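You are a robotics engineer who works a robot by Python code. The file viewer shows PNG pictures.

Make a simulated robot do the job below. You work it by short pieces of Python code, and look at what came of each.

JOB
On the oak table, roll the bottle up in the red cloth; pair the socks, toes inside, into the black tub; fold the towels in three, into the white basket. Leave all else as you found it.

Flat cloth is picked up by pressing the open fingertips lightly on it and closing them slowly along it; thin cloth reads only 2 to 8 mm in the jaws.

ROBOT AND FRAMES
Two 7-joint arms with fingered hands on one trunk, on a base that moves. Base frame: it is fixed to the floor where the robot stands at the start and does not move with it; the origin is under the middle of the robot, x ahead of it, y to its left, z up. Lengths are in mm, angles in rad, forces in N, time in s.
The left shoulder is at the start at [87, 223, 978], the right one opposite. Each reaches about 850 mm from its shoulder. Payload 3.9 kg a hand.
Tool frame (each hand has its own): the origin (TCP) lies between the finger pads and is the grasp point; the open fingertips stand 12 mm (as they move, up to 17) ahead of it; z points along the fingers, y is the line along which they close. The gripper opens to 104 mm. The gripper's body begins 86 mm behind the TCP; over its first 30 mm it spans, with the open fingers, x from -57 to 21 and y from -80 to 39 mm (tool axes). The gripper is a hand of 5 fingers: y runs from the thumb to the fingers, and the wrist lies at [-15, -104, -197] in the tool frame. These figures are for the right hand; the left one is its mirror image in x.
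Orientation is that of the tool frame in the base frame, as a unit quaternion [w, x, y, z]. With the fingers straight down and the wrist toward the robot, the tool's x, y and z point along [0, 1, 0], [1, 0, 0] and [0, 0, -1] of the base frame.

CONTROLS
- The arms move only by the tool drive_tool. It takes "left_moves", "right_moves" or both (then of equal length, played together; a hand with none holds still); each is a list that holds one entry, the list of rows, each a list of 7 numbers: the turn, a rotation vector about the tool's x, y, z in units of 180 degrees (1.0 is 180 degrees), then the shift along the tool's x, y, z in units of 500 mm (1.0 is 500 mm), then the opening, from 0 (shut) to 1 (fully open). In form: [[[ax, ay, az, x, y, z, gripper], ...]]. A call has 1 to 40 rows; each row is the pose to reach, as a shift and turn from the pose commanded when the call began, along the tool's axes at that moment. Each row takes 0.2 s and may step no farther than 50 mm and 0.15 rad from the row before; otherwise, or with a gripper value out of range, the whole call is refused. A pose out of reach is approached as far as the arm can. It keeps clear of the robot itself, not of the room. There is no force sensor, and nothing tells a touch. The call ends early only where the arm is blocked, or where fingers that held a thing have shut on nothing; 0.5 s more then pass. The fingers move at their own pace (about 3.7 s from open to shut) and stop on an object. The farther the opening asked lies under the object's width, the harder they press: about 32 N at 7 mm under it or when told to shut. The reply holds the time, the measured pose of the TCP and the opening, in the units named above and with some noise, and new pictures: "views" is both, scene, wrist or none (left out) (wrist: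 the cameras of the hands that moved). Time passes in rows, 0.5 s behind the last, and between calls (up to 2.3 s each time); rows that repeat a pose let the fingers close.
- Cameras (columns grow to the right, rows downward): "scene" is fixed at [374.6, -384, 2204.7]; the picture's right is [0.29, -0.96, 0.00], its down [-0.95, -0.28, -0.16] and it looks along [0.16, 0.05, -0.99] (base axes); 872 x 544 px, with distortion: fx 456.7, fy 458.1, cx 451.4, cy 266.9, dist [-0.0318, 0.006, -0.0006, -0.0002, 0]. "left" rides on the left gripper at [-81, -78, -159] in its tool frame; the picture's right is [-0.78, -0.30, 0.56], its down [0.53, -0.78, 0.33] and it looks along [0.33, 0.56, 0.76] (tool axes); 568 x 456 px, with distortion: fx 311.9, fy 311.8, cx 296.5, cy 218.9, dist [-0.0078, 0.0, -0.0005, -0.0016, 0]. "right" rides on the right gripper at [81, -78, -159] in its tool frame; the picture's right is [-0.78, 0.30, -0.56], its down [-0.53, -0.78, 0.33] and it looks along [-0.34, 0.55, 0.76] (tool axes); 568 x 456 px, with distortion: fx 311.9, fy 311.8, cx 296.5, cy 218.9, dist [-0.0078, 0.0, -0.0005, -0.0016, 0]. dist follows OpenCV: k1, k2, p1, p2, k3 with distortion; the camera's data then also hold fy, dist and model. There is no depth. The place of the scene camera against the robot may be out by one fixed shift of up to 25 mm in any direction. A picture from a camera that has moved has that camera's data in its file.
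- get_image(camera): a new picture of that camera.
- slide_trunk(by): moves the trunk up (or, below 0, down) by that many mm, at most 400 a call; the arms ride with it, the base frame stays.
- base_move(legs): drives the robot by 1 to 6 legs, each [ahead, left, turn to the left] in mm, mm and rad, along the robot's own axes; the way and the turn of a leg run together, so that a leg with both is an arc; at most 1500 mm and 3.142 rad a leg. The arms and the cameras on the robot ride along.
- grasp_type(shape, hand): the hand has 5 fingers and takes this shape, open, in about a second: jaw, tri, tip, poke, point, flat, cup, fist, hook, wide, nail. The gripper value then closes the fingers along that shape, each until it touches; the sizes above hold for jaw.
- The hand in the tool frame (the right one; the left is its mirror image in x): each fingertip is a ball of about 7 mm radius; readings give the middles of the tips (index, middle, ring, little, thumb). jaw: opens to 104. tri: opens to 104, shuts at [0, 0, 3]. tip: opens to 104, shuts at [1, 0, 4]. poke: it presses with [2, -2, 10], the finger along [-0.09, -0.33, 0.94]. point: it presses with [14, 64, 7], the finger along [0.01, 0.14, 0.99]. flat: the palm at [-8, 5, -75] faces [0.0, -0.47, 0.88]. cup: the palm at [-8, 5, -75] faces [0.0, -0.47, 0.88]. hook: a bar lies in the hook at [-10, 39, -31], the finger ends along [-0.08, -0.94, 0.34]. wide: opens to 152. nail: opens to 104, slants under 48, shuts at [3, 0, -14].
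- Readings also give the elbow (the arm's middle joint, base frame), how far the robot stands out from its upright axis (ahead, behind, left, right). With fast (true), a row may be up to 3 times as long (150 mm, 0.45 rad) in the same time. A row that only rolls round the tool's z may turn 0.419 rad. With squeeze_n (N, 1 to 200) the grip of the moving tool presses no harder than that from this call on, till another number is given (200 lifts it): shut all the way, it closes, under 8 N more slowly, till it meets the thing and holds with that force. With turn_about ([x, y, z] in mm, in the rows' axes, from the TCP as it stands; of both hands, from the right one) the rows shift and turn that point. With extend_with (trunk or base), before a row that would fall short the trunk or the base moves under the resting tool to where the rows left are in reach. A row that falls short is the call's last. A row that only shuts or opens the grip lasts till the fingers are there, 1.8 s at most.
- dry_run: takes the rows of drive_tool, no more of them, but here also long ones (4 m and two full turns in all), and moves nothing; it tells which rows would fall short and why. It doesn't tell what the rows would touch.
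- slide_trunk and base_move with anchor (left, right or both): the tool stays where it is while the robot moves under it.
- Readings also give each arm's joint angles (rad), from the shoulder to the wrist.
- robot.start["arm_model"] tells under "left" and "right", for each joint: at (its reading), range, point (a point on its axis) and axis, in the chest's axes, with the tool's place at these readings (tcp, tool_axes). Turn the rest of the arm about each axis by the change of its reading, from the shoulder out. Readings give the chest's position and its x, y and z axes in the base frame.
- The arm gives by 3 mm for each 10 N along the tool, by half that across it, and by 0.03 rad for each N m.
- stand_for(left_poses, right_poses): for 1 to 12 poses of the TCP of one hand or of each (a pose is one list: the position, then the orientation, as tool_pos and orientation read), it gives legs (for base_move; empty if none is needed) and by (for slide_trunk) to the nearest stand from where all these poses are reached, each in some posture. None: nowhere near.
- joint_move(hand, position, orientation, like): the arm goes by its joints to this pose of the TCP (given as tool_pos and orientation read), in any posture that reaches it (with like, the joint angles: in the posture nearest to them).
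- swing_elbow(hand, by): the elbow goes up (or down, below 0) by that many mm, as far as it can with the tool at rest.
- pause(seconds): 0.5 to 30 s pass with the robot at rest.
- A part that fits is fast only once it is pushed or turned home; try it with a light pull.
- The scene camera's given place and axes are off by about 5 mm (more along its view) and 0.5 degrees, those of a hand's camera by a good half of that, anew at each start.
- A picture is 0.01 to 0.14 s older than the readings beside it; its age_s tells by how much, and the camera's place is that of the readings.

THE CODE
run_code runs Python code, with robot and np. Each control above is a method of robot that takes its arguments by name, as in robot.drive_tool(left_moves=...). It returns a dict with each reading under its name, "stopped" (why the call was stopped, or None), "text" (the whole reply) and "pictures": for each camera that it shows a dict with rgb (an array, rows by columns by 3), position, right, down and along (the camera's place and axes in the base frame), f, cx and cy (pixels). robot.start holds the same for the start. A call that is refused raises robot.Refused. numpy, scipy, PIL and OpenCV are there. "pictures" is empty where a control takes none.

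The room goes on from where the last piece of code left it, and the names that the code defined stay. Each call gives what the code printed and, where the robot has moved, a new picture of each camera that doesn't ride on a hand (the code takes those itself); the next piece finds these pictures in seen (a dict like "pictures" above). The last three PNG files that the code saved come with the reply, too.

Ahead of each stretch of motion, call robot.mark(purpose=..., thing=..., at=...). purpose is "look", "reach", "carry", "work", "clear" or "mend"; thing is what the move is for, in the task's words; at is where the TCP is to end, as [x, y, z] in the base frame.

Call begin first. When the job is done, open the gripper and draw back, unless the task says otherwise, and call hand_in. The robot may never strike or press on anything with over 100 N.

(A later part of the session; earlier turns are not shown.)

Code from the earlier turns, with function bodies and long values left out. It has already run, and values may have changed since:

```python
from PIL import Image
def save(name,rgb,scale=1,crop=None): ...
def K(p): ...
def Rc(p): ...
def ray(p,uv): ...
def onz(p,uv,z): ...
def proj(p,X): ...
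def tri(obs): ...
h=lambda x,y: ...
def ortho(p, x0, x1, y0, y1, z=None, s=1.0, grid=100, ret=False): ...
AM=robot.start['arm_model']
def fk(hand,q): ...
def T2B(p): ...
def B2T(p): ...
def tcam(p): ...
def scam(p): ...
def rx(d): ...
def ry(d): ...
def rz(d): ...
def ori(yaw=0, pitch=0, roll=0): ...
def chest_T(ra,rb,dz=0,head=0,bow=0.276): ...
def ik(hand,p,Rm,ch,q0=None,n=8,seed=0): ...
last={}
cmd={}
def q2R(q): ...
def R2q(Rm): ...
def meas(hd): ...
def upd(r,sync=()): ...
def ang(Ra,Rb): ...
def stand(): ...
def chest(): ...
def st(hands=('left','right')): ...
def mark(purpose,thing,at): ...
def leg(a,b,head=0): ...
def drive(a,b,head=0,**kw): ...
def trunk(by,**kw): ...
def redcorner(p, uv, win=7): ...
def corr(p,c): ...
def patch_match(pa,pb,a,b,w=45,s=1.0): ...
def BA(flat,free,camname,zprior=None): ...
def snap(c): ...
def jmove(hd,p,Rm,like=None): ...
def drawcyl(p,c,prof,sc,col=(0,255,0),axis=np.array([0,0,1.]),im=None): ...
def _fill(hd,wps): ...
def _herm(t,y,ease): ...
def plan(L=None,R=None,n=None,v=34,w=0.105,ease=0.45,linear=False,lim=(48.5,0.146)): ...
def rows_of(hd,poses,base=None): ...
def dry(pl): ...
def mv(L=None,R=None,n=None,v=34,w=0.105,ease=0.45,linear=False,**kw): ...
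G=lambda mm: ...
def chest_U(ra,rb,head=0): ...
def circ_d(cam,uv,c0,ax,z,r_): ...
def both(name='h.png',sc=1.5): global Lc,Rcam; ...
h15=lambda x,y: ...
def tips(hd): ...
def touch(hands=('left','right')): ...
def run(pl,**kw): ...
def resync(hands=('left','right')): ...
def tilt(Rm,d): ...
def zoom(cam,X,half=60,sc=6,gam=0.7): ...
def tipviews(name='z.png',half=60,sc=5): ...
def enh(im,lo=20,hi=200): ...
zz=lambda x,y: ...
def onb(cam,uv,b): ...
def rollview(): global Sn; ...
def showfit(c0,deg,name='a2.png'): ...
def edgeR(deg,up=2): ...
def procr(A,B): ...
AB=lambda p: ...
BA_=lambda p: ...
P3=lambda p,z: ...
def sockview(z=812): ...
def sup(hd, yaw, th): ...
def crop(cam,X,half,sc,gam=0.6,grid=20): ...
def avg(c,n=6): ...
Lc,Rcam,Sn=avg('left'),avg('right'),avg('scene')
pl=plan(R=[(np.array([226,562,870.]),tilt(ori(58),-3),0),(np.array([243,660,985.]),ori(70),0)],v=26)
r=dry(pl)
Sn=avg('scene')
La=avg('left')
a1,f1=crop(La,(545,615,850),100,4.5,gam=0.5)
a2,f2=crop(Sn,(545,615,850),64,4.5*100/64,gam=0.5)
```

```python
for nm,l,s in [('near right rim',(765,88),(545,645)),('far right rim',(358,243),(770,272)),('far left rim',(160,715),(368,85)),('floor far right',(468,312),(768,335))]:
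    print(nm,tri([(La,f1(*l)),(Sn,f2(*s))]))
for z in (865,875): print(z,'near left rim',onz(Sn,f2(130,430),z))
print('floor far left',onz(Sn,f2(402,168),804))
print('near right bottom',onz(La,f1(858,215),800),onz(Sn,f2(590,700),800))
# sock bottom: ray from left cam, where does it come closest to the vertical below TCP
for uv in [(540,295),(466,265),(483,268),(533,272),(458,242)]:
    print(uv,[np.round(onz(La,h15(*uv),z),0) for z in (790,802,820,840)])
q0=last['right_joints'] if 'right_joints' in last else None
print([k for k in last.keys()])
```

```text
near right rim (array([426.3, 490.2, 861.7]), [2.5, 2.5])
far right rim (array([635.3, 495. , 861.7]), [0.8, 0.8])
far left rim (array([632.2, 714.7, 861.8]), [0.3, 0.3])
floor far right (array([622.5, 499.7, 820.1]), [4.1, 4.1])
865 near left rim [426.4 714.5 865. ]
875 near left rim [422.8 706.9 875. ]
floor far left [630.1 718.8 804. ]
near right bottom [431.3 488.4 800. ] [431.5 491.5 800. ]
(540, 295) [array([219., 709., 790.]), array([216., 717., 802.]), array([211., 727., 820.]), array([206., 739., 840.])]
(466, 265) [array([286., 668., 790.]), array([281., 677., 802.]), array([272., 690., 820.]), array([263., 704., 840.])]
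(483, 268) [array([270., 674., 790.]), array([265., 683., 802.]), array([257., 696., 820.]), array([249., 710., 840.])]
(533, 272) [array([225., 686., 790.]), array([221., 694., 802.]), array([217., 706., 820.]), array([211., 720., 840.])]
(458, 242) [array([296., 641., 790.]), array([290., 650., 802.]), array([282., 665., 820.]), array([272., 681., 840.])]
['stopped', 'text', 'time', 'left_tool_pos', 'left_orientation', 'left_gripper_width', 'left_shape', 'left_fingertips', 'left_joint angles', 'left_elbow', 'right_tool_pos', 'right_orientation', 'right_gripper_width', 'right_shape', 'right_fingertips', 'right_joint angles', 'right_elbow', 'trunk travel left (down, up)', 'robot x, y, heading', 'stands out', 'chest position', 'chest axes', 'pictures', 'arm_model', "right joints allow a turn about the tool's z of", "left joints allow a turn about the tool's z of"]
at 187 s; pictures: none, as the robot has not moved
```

```python
qR=np.array(last['right_joint angles']);print(qR, np.array(AM['right']['range']))
c0=np.array([532,603.])
def tubp(u,z,psi): return np.array([*(c0+u*np.array([np.cos(np.radians(psi)),np.sin(np.radians(psi))])),z])
for stn in [(-170,613),(-170,660)]:
  ch=chest_U(*stn,0)
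  for psi in (10,25):
    for pit in (0,8,15):
        q=qR;out=[]
        for u,z,pp in [(55,1080,15),(55,1009,15),(-65,894,pit),(35,833,pit)]:
            r=ik('right',tubp(u,z,psi),ori(psi,pp),ch,q,n=1);q=r['q'];out.append((round(r['err'],1),round(r['mg'],2),round(q[3],2),round(q[5],2)))
        print(stn,psi,pit,out)
```

```text
[ 1.7  0.4 -1.8  1.6  1.8 -0.8 -0.1] [[-1.2  3. ]
 [-0.4  2.6]
 [-2.6  2.6]
 [ 0.   2.5]
 [-2.9  2.9]
 [-2.   2. ]
 [-3.   3. ]]
(-170, 613) 10 0 [(np.float64(0.0), np.float64(0.34), np.float64(0.5), np.float64(-0.89)), (np.float64(0.0), np.float64(0.35), np.float64(0.54), np.float64(-0.82)), (np.float64(0.0), np.float64(0.61), np.float64(1.13), np.float64(-1.12)), (np.float64(62.0), np.float64(0.0), np.float64(0.03), np.float64(-0.68))]
(-170, 613) 10 8 [(np.float64(0.0), np.float64(0.34), np.float64(0.5), np.float64(-0.89)), (np.float64(0.0), np.float64(0.35), np.float64(0.54), np.float64(-0.82)), (np.float64(0.0), np.float64(0.66), np.float64(1.27), np.float64(-1.08)), (np.float64(30.9), np.float64(0.3), np.float64(0.39), np.float64(-0.55))]
(-170, 613) 10 15 [(np.float64(0.0), np.float64(0.34), np.float64(0.5), np.float64(-0.89)), (np.float64(0.0), np.float64(0.35), np.float64(0.54), np.float64(-0.82)), (np.float64(0.0), np.float64(0.7), np.float64(1.36), np.float64(-1.03)), (np.float64(0.0), np.float64(0.26), np.float64(0.34), np.float64(-0.51))]
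(-170, 613) 25 0 [(np.float64(0.0), np.float64(0.33), np.float64(0.42), np.float64(-0.82)), (np.float64(0.0), np.float64(0.35), np.float64(0.46), np.float64(-0.73)), (np.float64(0.0), np.float64(0.66), np.float64(1.09), np.float64(-1.01)), (np.float64(75.5), np.float64(0.06), np.float64(0.09), np.float64(-0.68))]
(-170, 613) 25 8 [(np.float64(0.0), np.float64(0.33), np.float64(0.42), np.float64(-0.82)), (np.float64(0.0), np.float64(0.35), np.float64(0.46), np.float64(-0.73)), (np.float64(0.0), np.float64(0.73), np.float64(1.23), np.float64(-0.91)), (np.float64(42.2), np.float64(0.0), np.float64(0.03), np.float64(-0.52))]
(-170, 613) 25 15 [(np.float64(0.0), np.float64(0.33), np.float64(0.42), np.float64(-0.82)), (np.float64(0.0), np.float64(0.35), np.float64(0.46), np.float64(-0.73)), (np.float64(0.0), np.float64(0.79), np.float64(1.33), np.float64(-0.81)), (np.float64(1.2), np.float64(0.09), np.float64(0.13), np.float64(-0.41))]
(-170, 660) 10 0 [(np.float64(0.0), np.float64(0.49), np.float64(0.67), np.float64(-0.91)), (np.float64(0.0), np.float64(0.49), np.float64(0.7), np.float64(-0.85)), (np.float64(0.0), np.float64(0.72), np.float64(1.21), np.float64(-1.12)), (np.float64(44.8), np.float64(0.43), np.float64(0.51), np.float64(-0.64))]
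(-170, 660) 10 8 [(np.float64(0.0), np.float64(0.49), np.float64(0.67), np.float64(-0.91)), (np.float64(0.0), np.float64(0.49), np.float64(0.7), np.float64(-0.85)), (np.float64(0.0), np.float64(0.78), np.float64(1.34), np.float64(-1.06)), (np.float64(0.0), np.float64(0.15), np.float64(0.18), np.float64(-0.57))]
(-170, 660) 10 15 [(np.float64(0.0), np.float64(0.49), np.float64(0.67), np.float64(-0.91)), (np.float64(0.0), np.float64(0.49), np.float64(0.7), np.float64(-0.85)), (np.float64(0.0), np.float64(0.81), np.float64(1.43), np.float64(-1.0)), (np.float64(0.0), np.float64(0.44), np.float64(0.57), np.float64(-0.57))]
(-170, 660) 25 0 [(np.float64(0.0), np.float64(0.48), np.float64(0.59), np.float64(-0.85)), (np.float64(0.0), np.float64(0.49), np.float64(0.62), np.float64(-0.77)), (np.float64(0.0), np.float64(0.77), np.float64(1.15), np.float64(-1.01)), (np.float64(74.9), np.float64(0.47), np.float64(0.53), np.float64(-0.67))]
(-170, 660) 25 8 [(np.float64(0.0), np.float64(0.48), np.float64(0.59), np.float64(-0.85)), (np.float64(0.0), np.float64(0.49), np.float64(0.62), np.float64(-0.77)), (np.float64(0.0), np.float64(0.84), np.float64(1.28), np.float64(-0.9)), (np.float64(11.1), np.float64(0.0), np.float64(0.03), np.float64(-0.55))]
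(-170, 660) 25 15 [(np.float64(0.0), np.float64(0.48), np.float64(0.59), np.float64(-0.85)), (np.float64(0.0), np.float64(0.49), np.float64(0.62), np.float64(-0.77)), (np.float64(0.0), np.float64(0.88), np.float64(1.37), np.float64(-0.79)), (np.float64(0.0), np.float64(0.42), np.float64(0.46), np.float64(-0.48))]
at 187 s; pictures: none, as the robot has not moved
```

```python
stn=(-180,610,0.27);ch=chest_U(*stn)
for psi in (10,20,30):
    for pit in (-8,0,8):
        q=qR;out=[]
        for u,z,pp in [(55,1080,5),(55,1009,5),(-65,894,pit),(35,833,pit),(60,880,pit)]:
            r=ik('right',tubp(u,z,psi),ori(psi,pp),ch,q,n=1);q=r['q'];out.append([round(float(x),2) for x in (r['err'],r['mg'],q[3],q[5])])
        print(psi,pit,out)
def ride(p,Rm,s0,s1):
    Rr=rz(np.degrees(s1[2]-s0[2]));return np.array([s1[0],s1[1],0])+Rr@(np.array(p)-np.array([s0[0],s0[1],0])),Rr@Rm
def camsim(hd,p,Rm):
    c=dict(Lc if hd=='left' else Rcam);p0,R0=c['_pose'] if '_pose' in c else meas(hd)
    M=Rm@R0.T;c['position']=p+M@(c['position']-p0)
    for k in ('right','down','along'): c[k]=M@c[k]
    return c
Lc['_pose']=meas('left');Rcam['_pose']=meas('right')
p,Rm=ride(*cmd['left'][:2],stand(),stn);print(p)
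print(proj(camsim('left',p,Rm),np.array([[532,603,810.],[430,490,862],[635,715,862],[430,715,862]])))
p,Rm=ride([230,800,1010],cmd['left'][1],stand(),stn);print(p)
print(proj(camsim('left',p,Rm),np.array([[532,603,810.],[430,490,862],[635,715,862],[430,715,862]])))
```

```text
10 -8 [[0.0, 0.69, 0.72, -1.14], [0.0, 0.72, 0.78, -1.08], [0.0, 0.77, 1.27, -1.24], [12.84, 0.0, 0.04, -0.84], [33.87, 0.0, 0.04, -0.91]]
10 0 [[0.0, 0.69, 0.72, -1.14], [0.0, 0.72, 0.78, -1.08], [0.0, 0.81, 1.41, -1.2], [0.0, 0.54, 0.58, -0.86], [0.0, 0.24, 0.27, -0.84]]
10 8 [[0.0, 0.69, 0.72, -1.14], [0.0, 0.72, 0.78, -1.08], [0.0, 0.85, 1.53, -1.16], [0.0, 0.72, 0.81, -0.82], [0.0, 0.65, 0.68, -0.84]]
20 -8 [[0.0, 0.67, 0.7, -1.09], [0.0, 0.72, 0.76, -1.03], [0.0, 0.83, 1.26, -1.18], [24.04, 0.39, 0.42, -0.89], [55.69, 0.5, 0.53, -0.93]]
20 0 [[0.0, 0.67, 0.7, -1.09], [0.0, 0.72, 0.76, -1.03], [0.0, 0.91, 1.41, -1.1], [0.0, 0.51, 0.54, -0.81], [0.79, 0.09, 0.13, -0.78]]
20 8 [[0.0, 0.67, 0.7, -1.09], [0.0, 0.72, 0.76, -1.03], [0.0, 0.99, 1.52, -1.02], [0.0, 0.73, 0.79, -0.73], [0.0, 0.62, 0.66, -0.78]]
30 -8 [[0.0, 0.61, 0.65, -1.07], [0.0, 0.67, 0.71, -1.0], [0.0, 0.87, 1.22, -1.14], [43.89, 0.0, 0.03, -0.85], [44.8, 0.0, 0.03, -0.93]]
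30 0 [[0.0, 0.61, 0.65, -1.07], [0.0, 0.67, 0.71, -1.0], [0.0, 0.98, 1.36, -1.03], [0.0, 0.43, 0.47, -0.79], [5.94, 0.01, 0.04, -0.78]]
30 8 [[0.0, 0.61, 0.65, -1.07], [0.0, 0.67, 0.71, -1.0], [0.0, 1.04, 1.47, -0.91], [0.0, 0.7, 0.74, -0.69], [0.0, 0.57, 0.6, -0.75]]
[195.  969.3 943.6]
[[241.3  64.2]
 [297.1 -17.6]
 [156.8  92.4]
 [244.1  85.4]]
[ 221.9  924.3 1010. ]
[[261.4 108.2]
 [316.8  35.1]
 [181.6 136.8]
 [269.5 140. ]]
at 187 s; pictures: none, as the robot has not moved
```

```python
psi=15
pR,RR=ride(tubp(50,1090,psi),ori(psi,4),stn,stand());print(pR)
pl=plan(R=[(np.array([285,625,1070.]),ori(55,1),0),(pR,RR,0)],L=[(np.array([222,835,980.]),None,None),(np.array([230,800,1010.]),None,None)],v=32)
r=dry(pl)
if 'every row' in r['text']:
    mark('carry','socks',tubp(50,1090,psi))
    run(pl)
    print(last['right_gripper_width'])
    both('h0.png')
    Image.fromarray(np.hstack([zoom(Lc,pR-[0,0,100],100,4),zoom(Rcam,pR-[0,0,100],100,4)])).save('z.png')
```

```text
[ 485.6  402.3 1090. ]
14 rows; dry: every row is in reach
left fingertips at the last pose, as now bent (base frame): [[871.0, 604.0, 1007.0], [888.0, 608.0, 1004.0], [905.0, 612.0, 1005.0], [920.0, 618.0, 1015.0], [856.0, 692.0, 1007.0]]
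right fingertips at the last pose, as now bent (base frame): [[1060.0, 211.0, 1087.0], [1053.0, 198.0, 1088.0], [1044.0, 182.0, 1090.0], [1040.0, 168.0, 1103.0], [1041.0, 214.0, 1091.0]]
6.5
at 191 s; pictures: scene, h0.png, z.png
```

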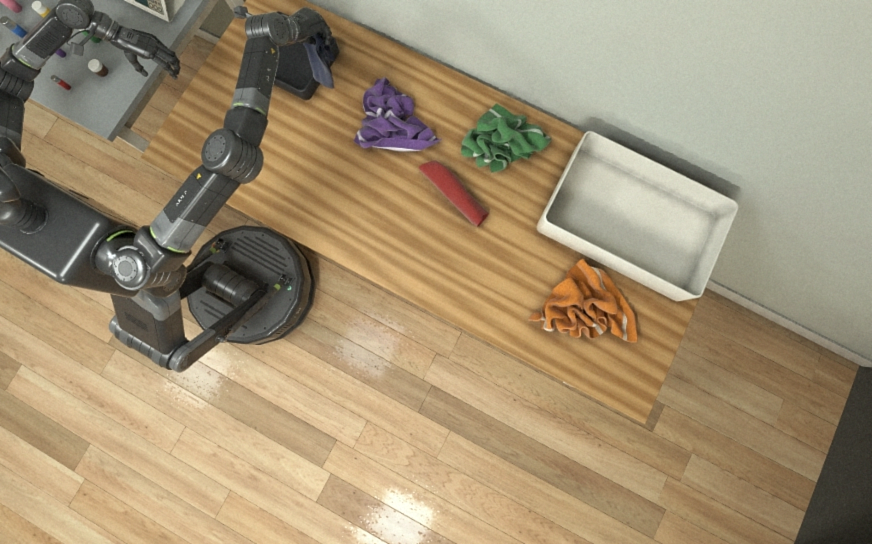

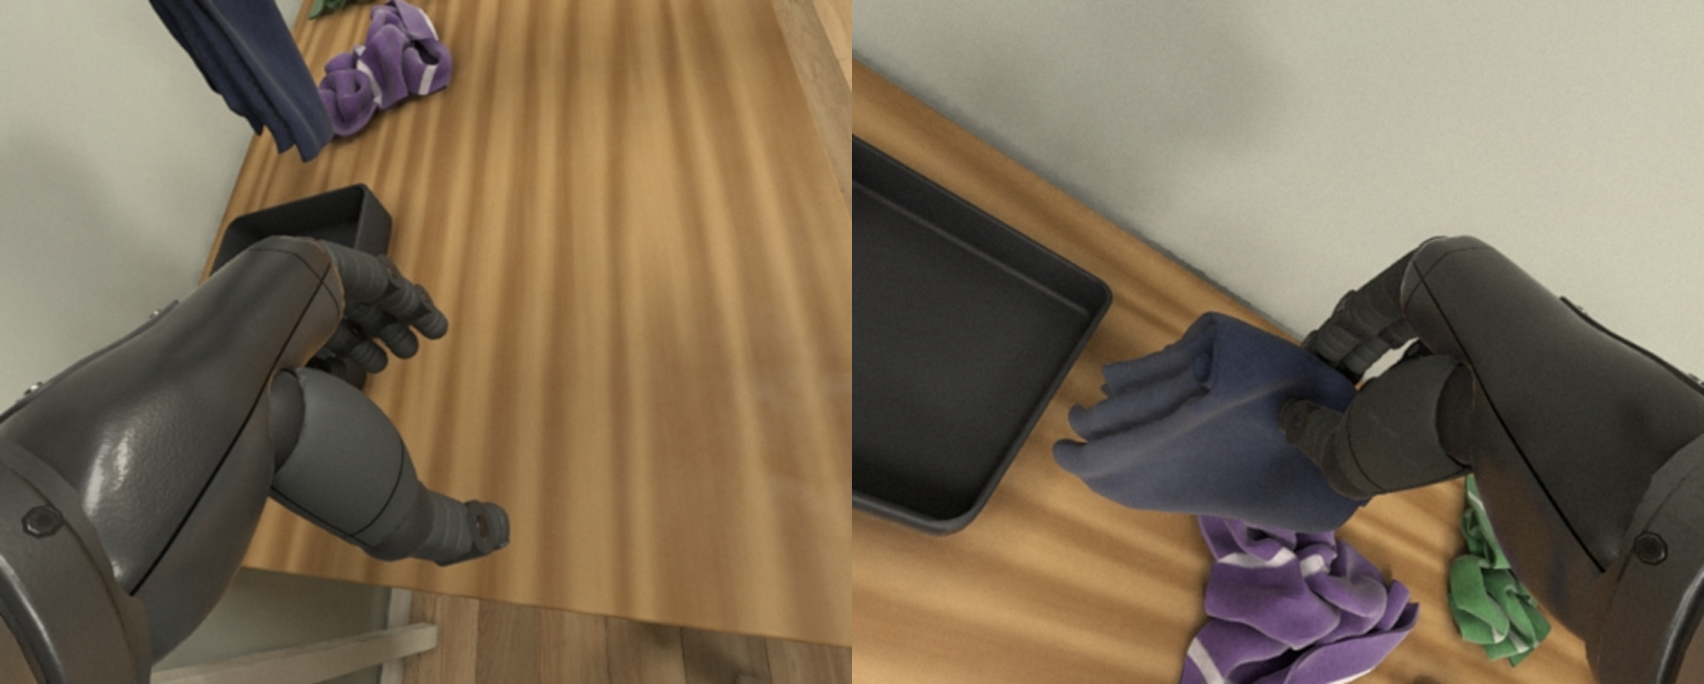

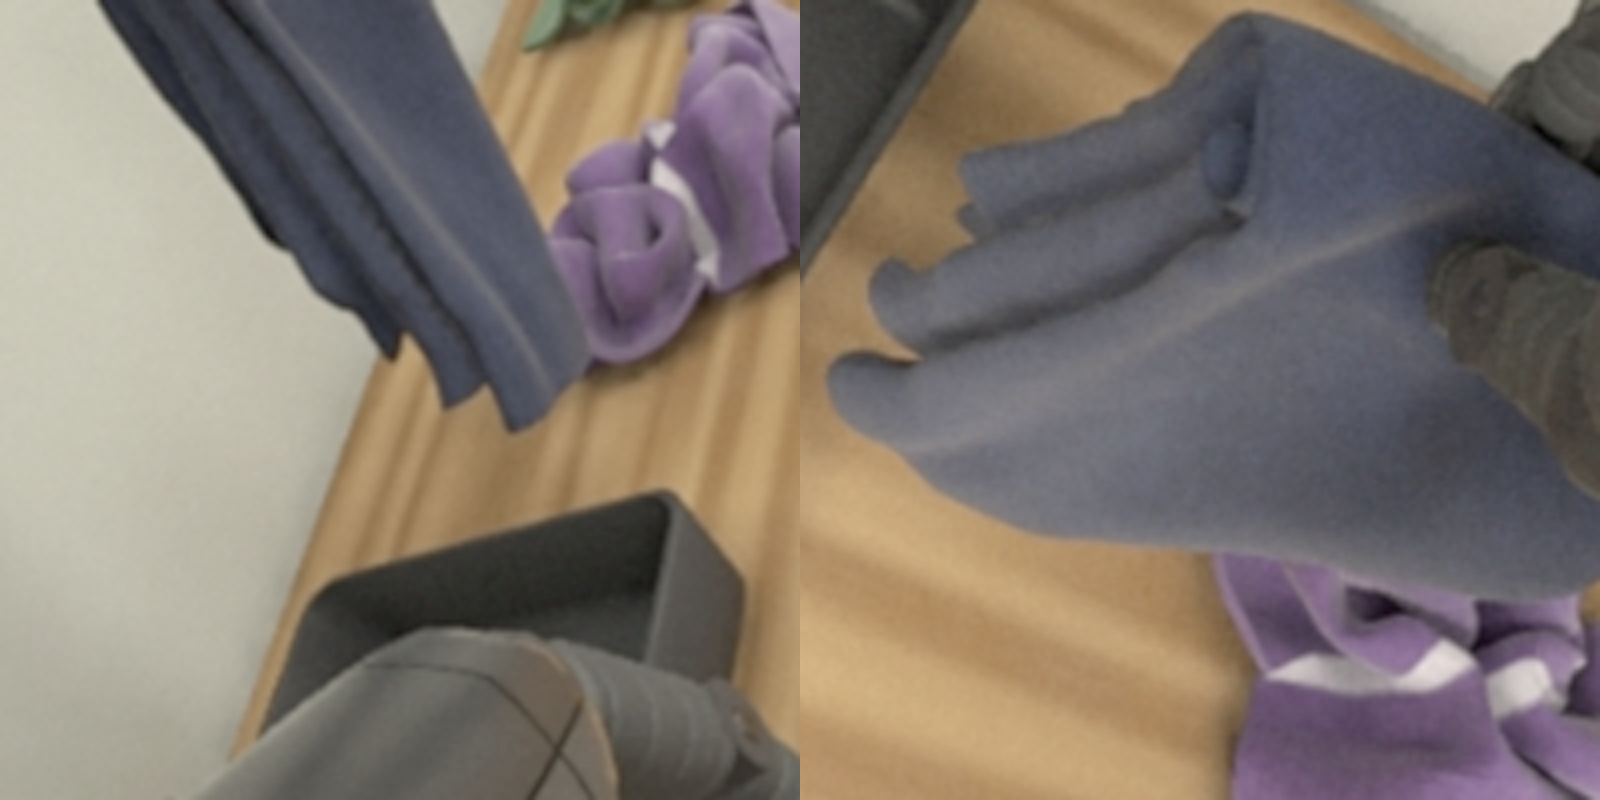

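```python
hR=lambda x,y:h15(x-852,y)
pR=meas('right')[0];print(pR)
for nm,l,r_ in [('B cuff corner',(304,162),(1054,452)),('A cuff corner',(281,153),(1069,415)),('toe',(258,135),(1101,392))]:
    X,e=tri([(Lc,h15(*l)),(Rcam,hR(*r_))]);print(nm,X,X-pR,e)
purple_views=[Lc,Rcam]
```

```text
[ 485.8  402.  1090.1]
B cuff corner [486.4 466.5 897.4] [   0.6   64.5 -192.7] [5.0, 5.0]
A cuff corner [503.4 469.9 918.5] [  17.5   67.9 -171.6] [2.1, 2.1]
toe [517.6 461.6 941.7] [  31.7   59.6 -148.4] [2.1, 2.1]
at 191 s; pictures: none, as the robot has not moved
```

```python
mark('carry','socks',tubp(50,1090,psi))
drive(*stn);print(stand(),meas('right')[0],meas('left')[0])
ex=ori(psi)[:,0]
def tp(u,z): return tubp(u,z,psi)-22*ex
pl=plan(R=[(tp(52,1015),ori(psi,2),0),(tp(5,962),ori(psi,0),0),(tp(-66,888),ori(psi,0),0)],v=24)
r=dry(pl)
if 'every row' in r['text'] and np.linalg.norm(meas('right')[0]-tubp(50,1090,psi))<30:
    mark('work','socks',tp(-66,888))
    run(pl)
    print(last['right_gripper_width'])
both()
Image.fromarray(np.hstack([zoom(Lc,(520,603,840),80,5,0.5),zoom(Rcam,(520,603,840),100,4,0.5)])).save('z.png')
```

```text
(np.float64(-180.59907016409454), np.float64(614.9293422987383), 0.269) [ 580.5  611.1 1090.9] [ 224.4  921.6 1010. ]
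12 rows; dry: every row is in reach
right fingertips at the last pose, as now bent (base frame): [[1078.0, 378.0, 883.0], [1075.0, 364.0, 884.0], [1071.0, 346.0, 887.0], [1072.0, 331.0, 900.0], [1059.0, 374.0, 888.0]]
6.5
at 197 s; pictures: scene, h.png, z.png
```

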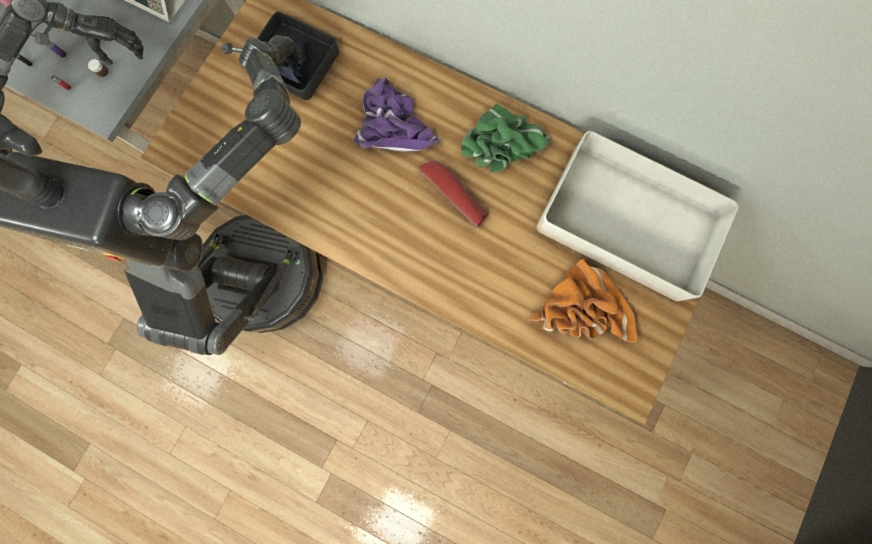

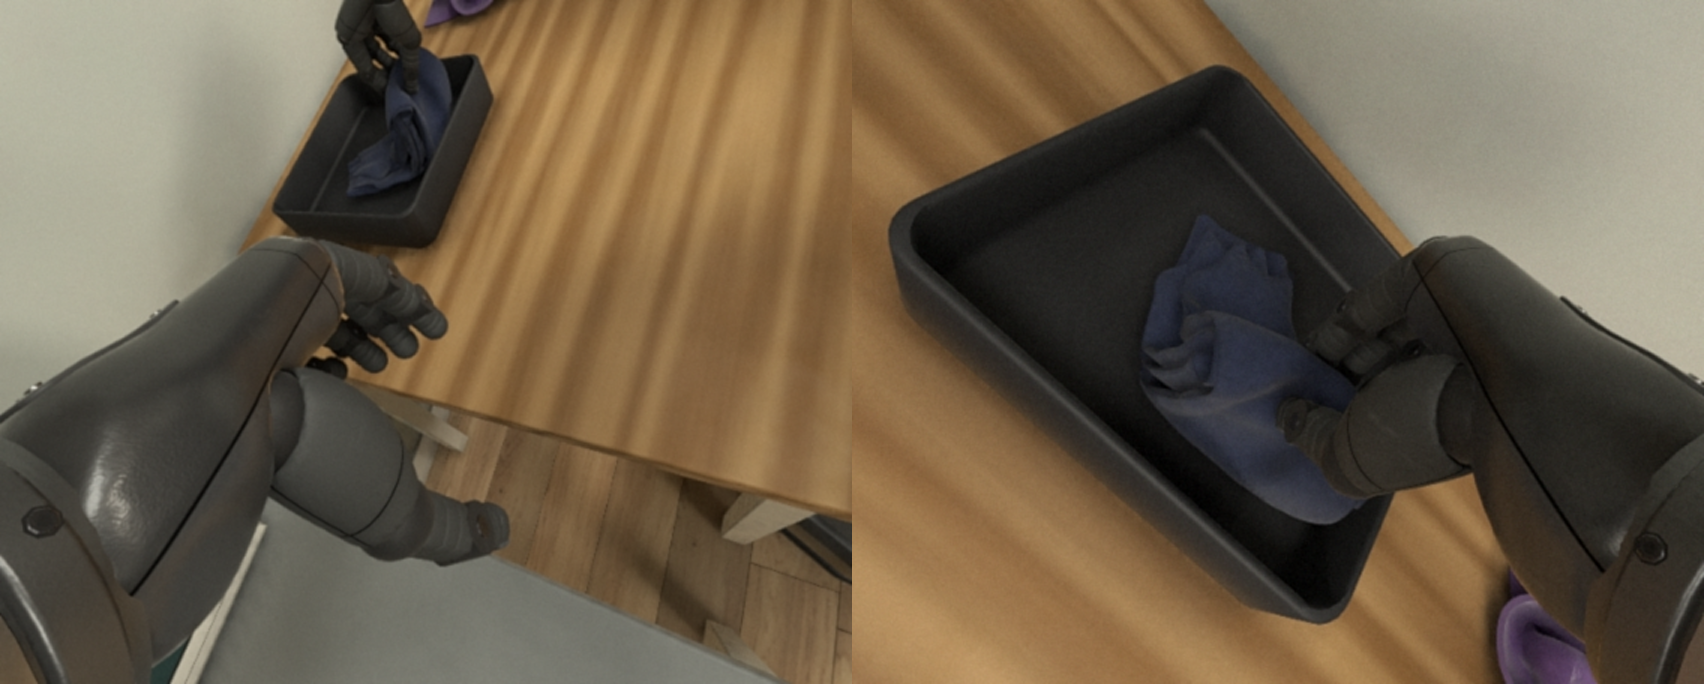

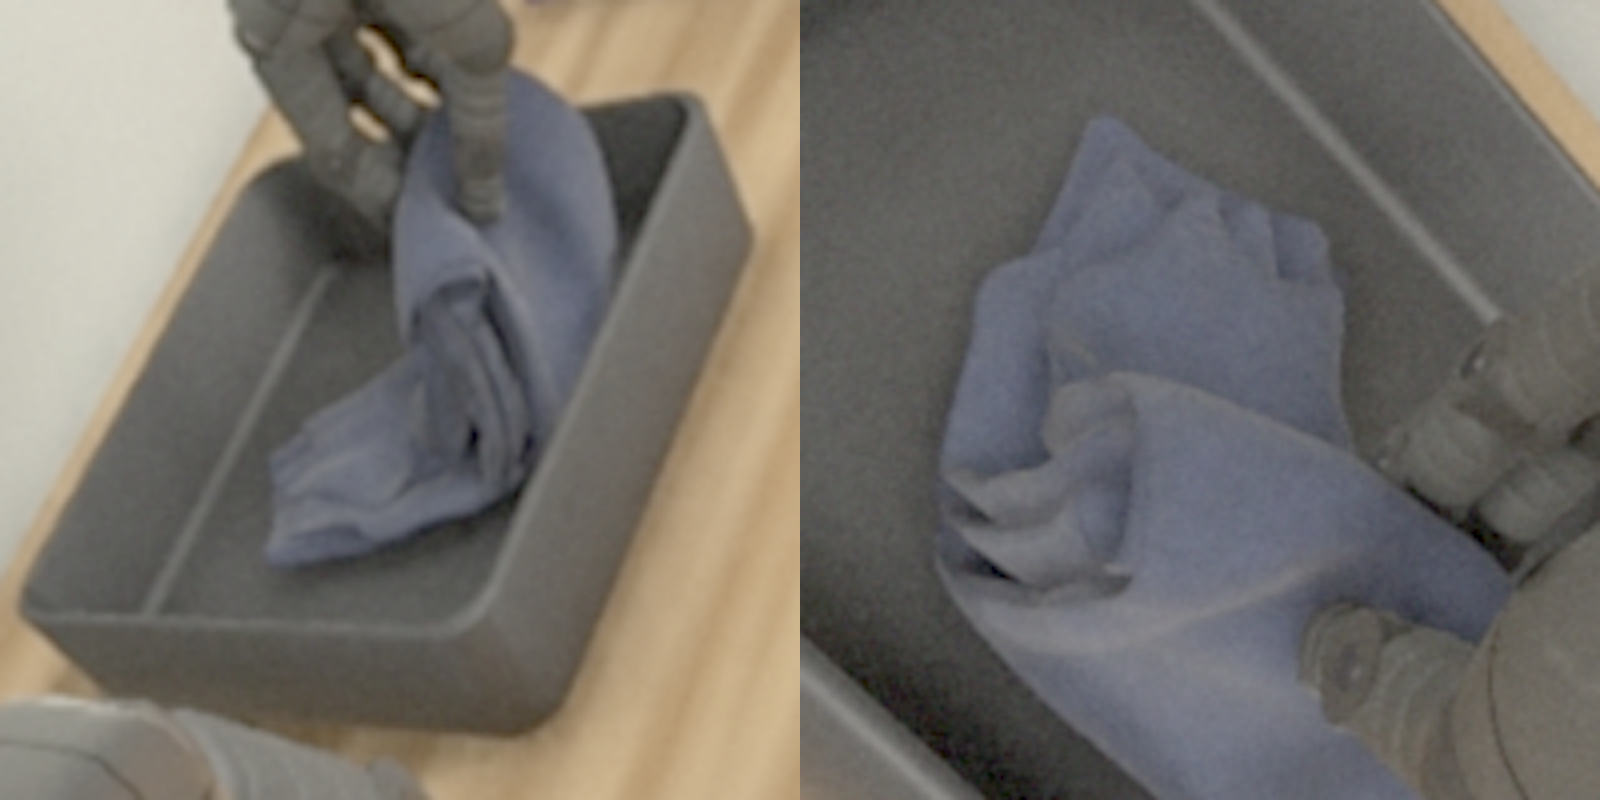

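```python
La=avg('left',8);Ra=avg('right',8)
print(meas('right')[0])
Image.fromarray(np.hstack([enh(ortho(Ra,410,650,480,730,z=813,s=3,grid=25),10,110),enh(ortho(La,410,650,480,730,z=813,s=3,grid=25),10,110)])).save('o.png')
a,_=crop(Ra,(540,620,812),75,7,gam=1);Image.fromarray(enh(a,15,105)).save('z.png')
```

```text
[473.5 566.  888.4]
at 197 s; pictures: o.png, z.png
```

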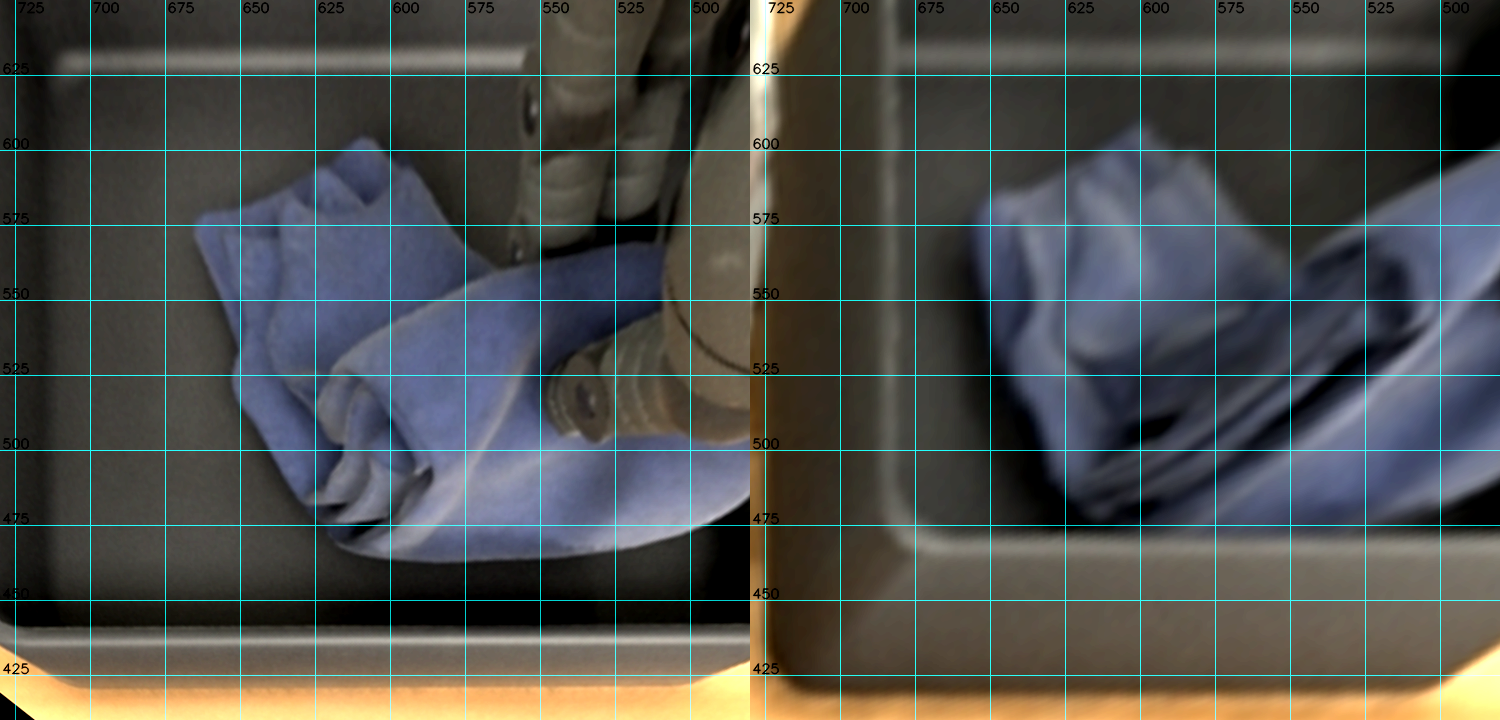

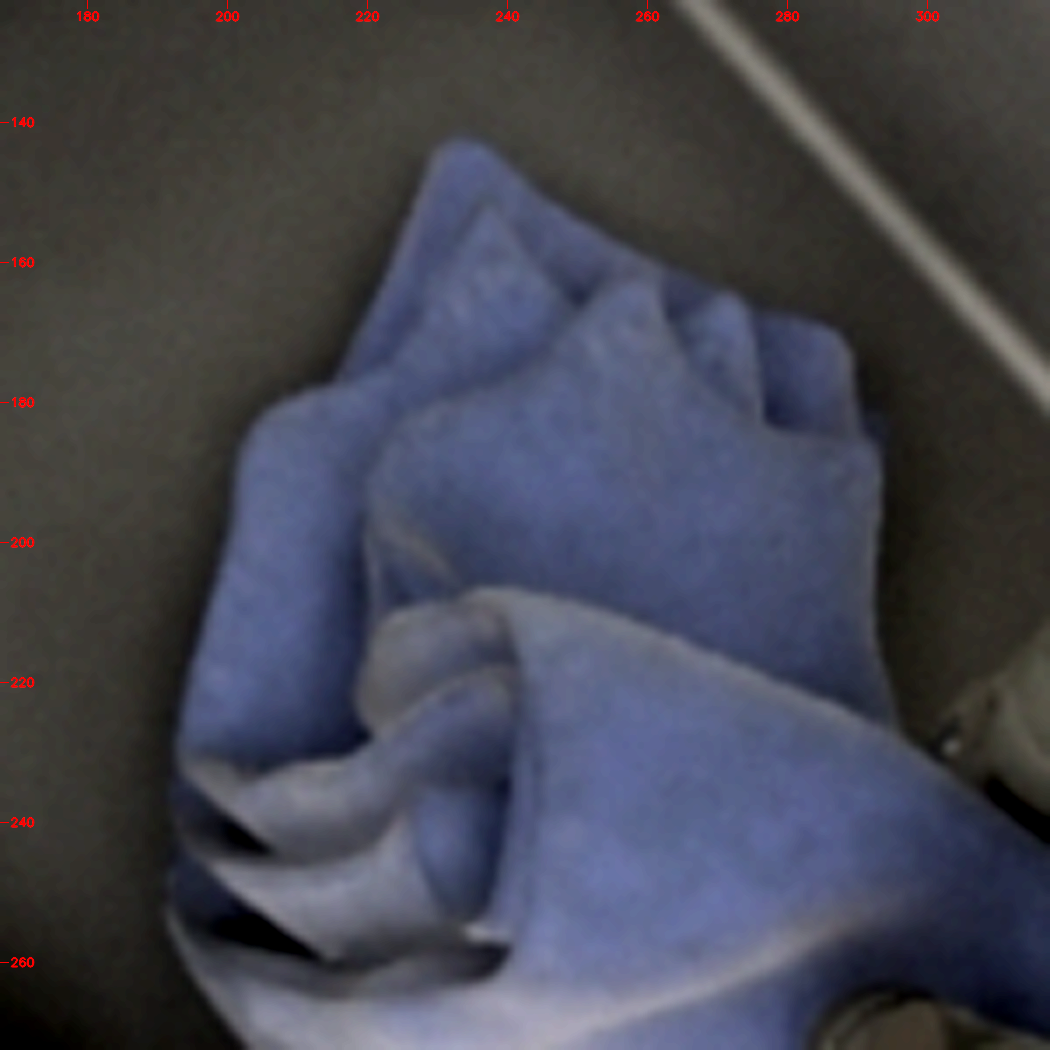

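```python
A=lambda *x:np.array(x,float)
pl=plan(R=[(A(446,556,888),ori(16),0)],n=[3])
pl2_way=[(A(490,578,870),ori(18),0),(A(535,600,850),ori(20),0),(A(567,615,836),ori(22),0)]
r=dry(plan(R=[(A(446,556,888),ori(16),0)]+pl2_way,v=18))
if 'every row' in r['text']:
    mark('work','socks',(567,615,836))
    mv(R=[(A(446,556,888),ori(16),0)]+pl2_way,v=18)
    print(last['right_gripper_width'],meas('right')[0]-cmd['right'][0])
    La=avg('left',6);Ra=avg('right',6);Lc,Rcam=La,Ra
    a,_=crop(Ra,(545,610,825),110,4,gam=1);b,_=crop(La,(545,610,835),60,4*110/60,gam=1)
    Image.fromarray(np.hstack([enh(b,10,130)[:880,:880],enh(a,10,110)])).save('z.png')
```

```text
10 rows; dry: every row is in reach
right fingertips at the last pose, as now bent (base frame): [[1178.0, 412.0, 831.0], [1177.0, 397.0, 832.0], [1175.0, 380.0, 835.0], [1178.0, 365.0, 848.0], [1160.0, 407.0, 836.0]]
6.5 [-0.3  1.9  0.9]
at 200 s; pictures: scene, z.png
```

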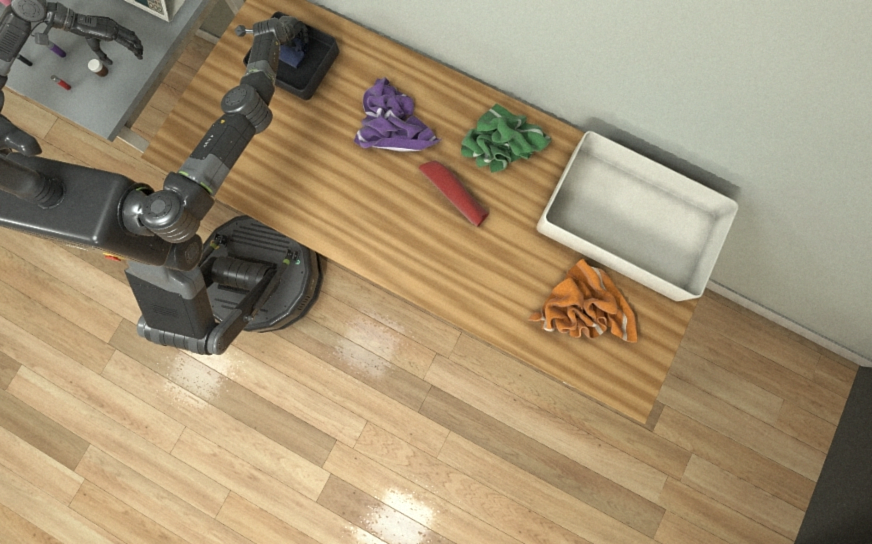

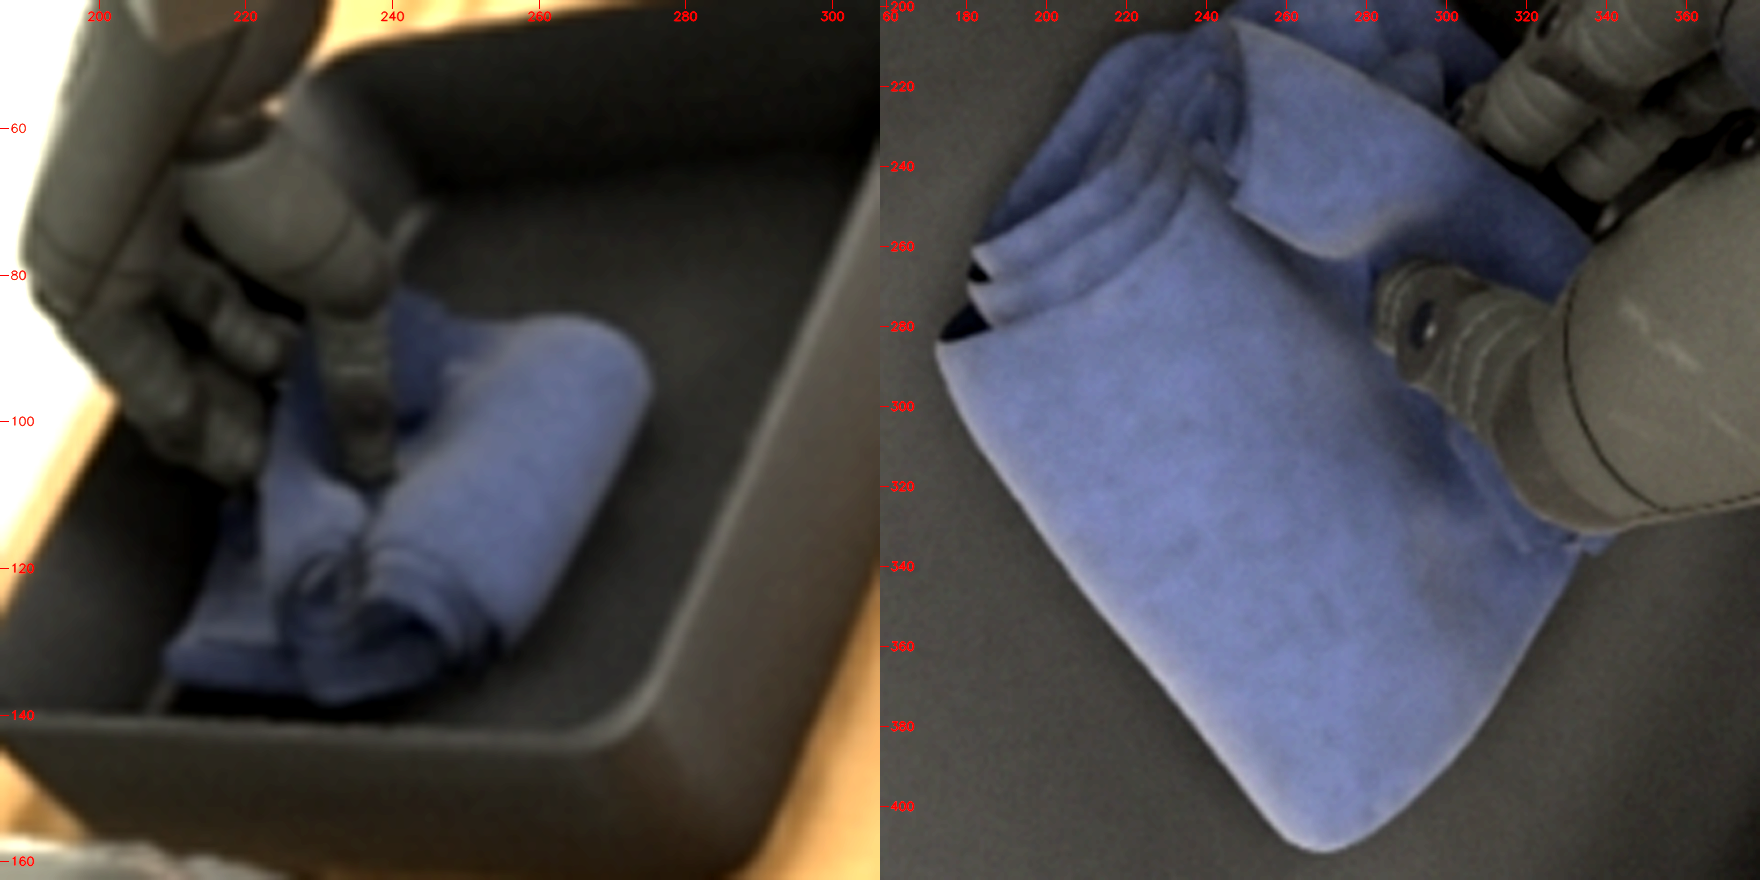

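```python
print(meas('right')[0],tips('right'))
Image.fromarray(np.hstack([enh(ortho(Ra,430,660,490,730,z=813,s=3.3,grid=25),10,110),enh(ortho(La,430,660,490,730,z=813,s=3.3,grid=25),10,110)])).save('o.png')
a,_=crop(Ra,(585,625,812),75,7,gam=1);Image.fromarray(enh(a,15,105)).save('z.png')
```

```text
[566.7 616.9 836.9] [[  2.8  16.    4.7]
 [-11.   11.9   3.8]
 [-28.4   7.6   0.3]
 [-42.5   7.1 -12.2]
 [  1.5  -2.7  -1.1]]
at 200 s; pictures: o.png, z.png
```

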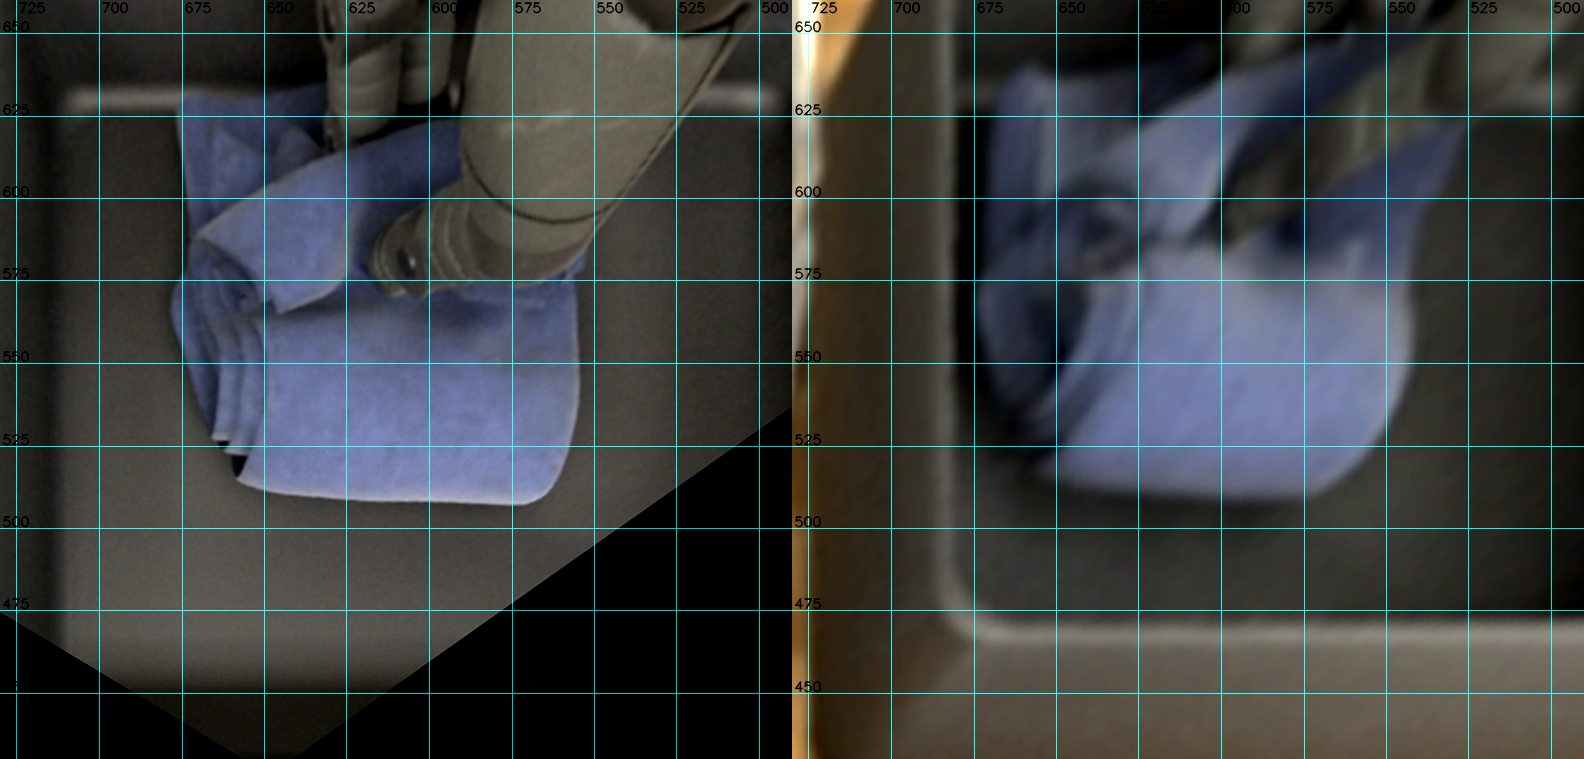

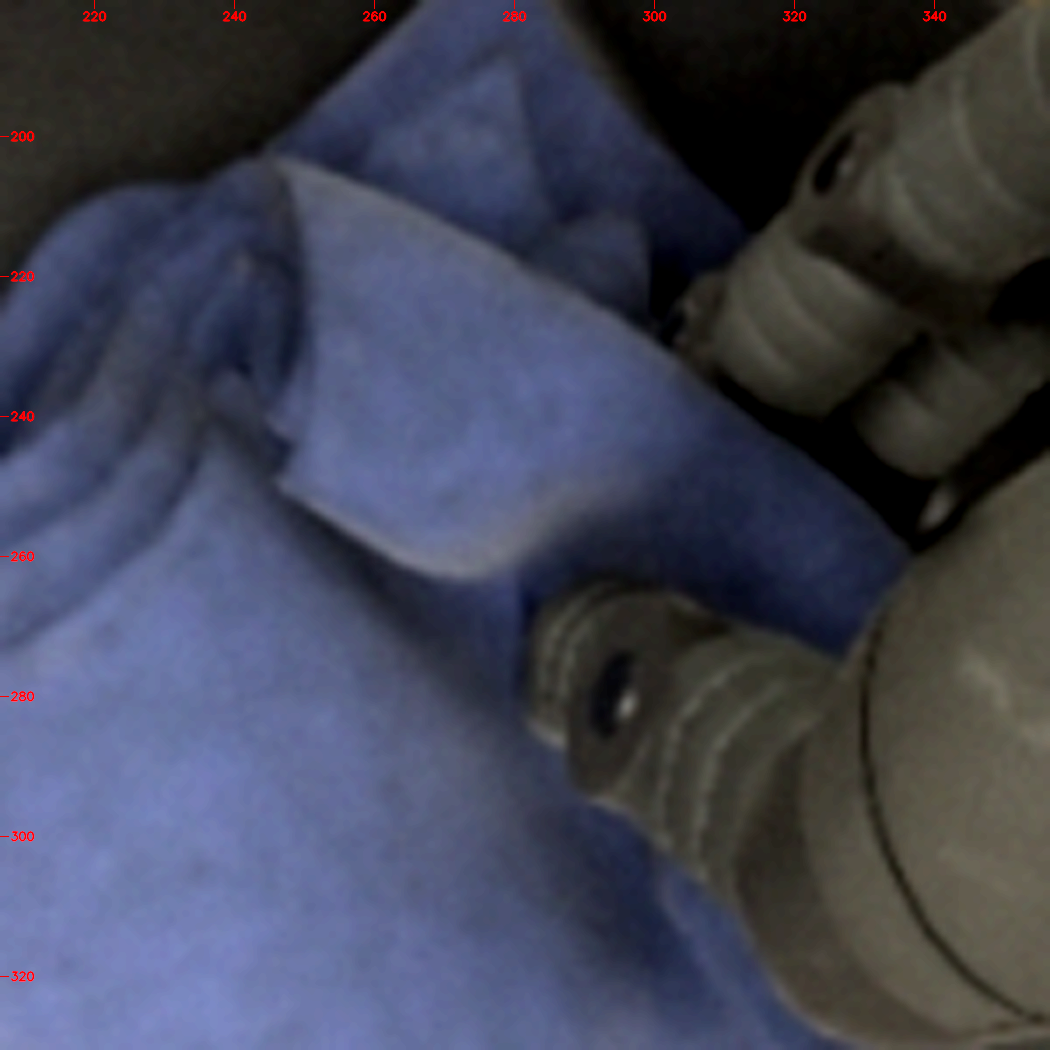

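```python
pl=plan(R=[(A(578,620,843),ori(15,2),0),(A(589,622,841),ori(7,5),0)],n=[2,2])
r=dry(pl)
if 'every row' in r['text']:
    mark('work','socks',(589,622,841))
    run(pl)
    print(last['right_gripper_width'],meas('right')[0]-cmd['right'][0])
    La=avg('left',6);Ra=avg('right',6);Lc,Rcam=La,Ra
    a,_=crop(Ra,(565,615,825),110,4,gam=1);b,_=crop(La,(560,615,835),60,4*110/60,gam=1)
    Image.fromarray(np.hstack([enh(b,10,130)[:880,:880],enh(a,10,110)])).save('z.png')
    Image.fromarray(np.hstack([enh(ortho(Ra,430,660,490,730,z=813,s=3.3,grid=25),10,110),enh(ortho(La,430,660,490,730,z=813,s=3.3,grid=25),10,110)])).save('o.png')
```

```text
4 rows; dry: every row is in reach
right fingertips at the last pose, as now bent (base frame): [[1202.0, 410.0, 837.0], [1197.0, 397.0, 838.0], [1191.0, 380.0, 841.0], [1189.0, 365.0, 854.0], [1183.0, 411.0, 841.0]]
6.3 [0.7 1.4 0.6]
at 202 s; pictures: scene, z.png, o.png
```

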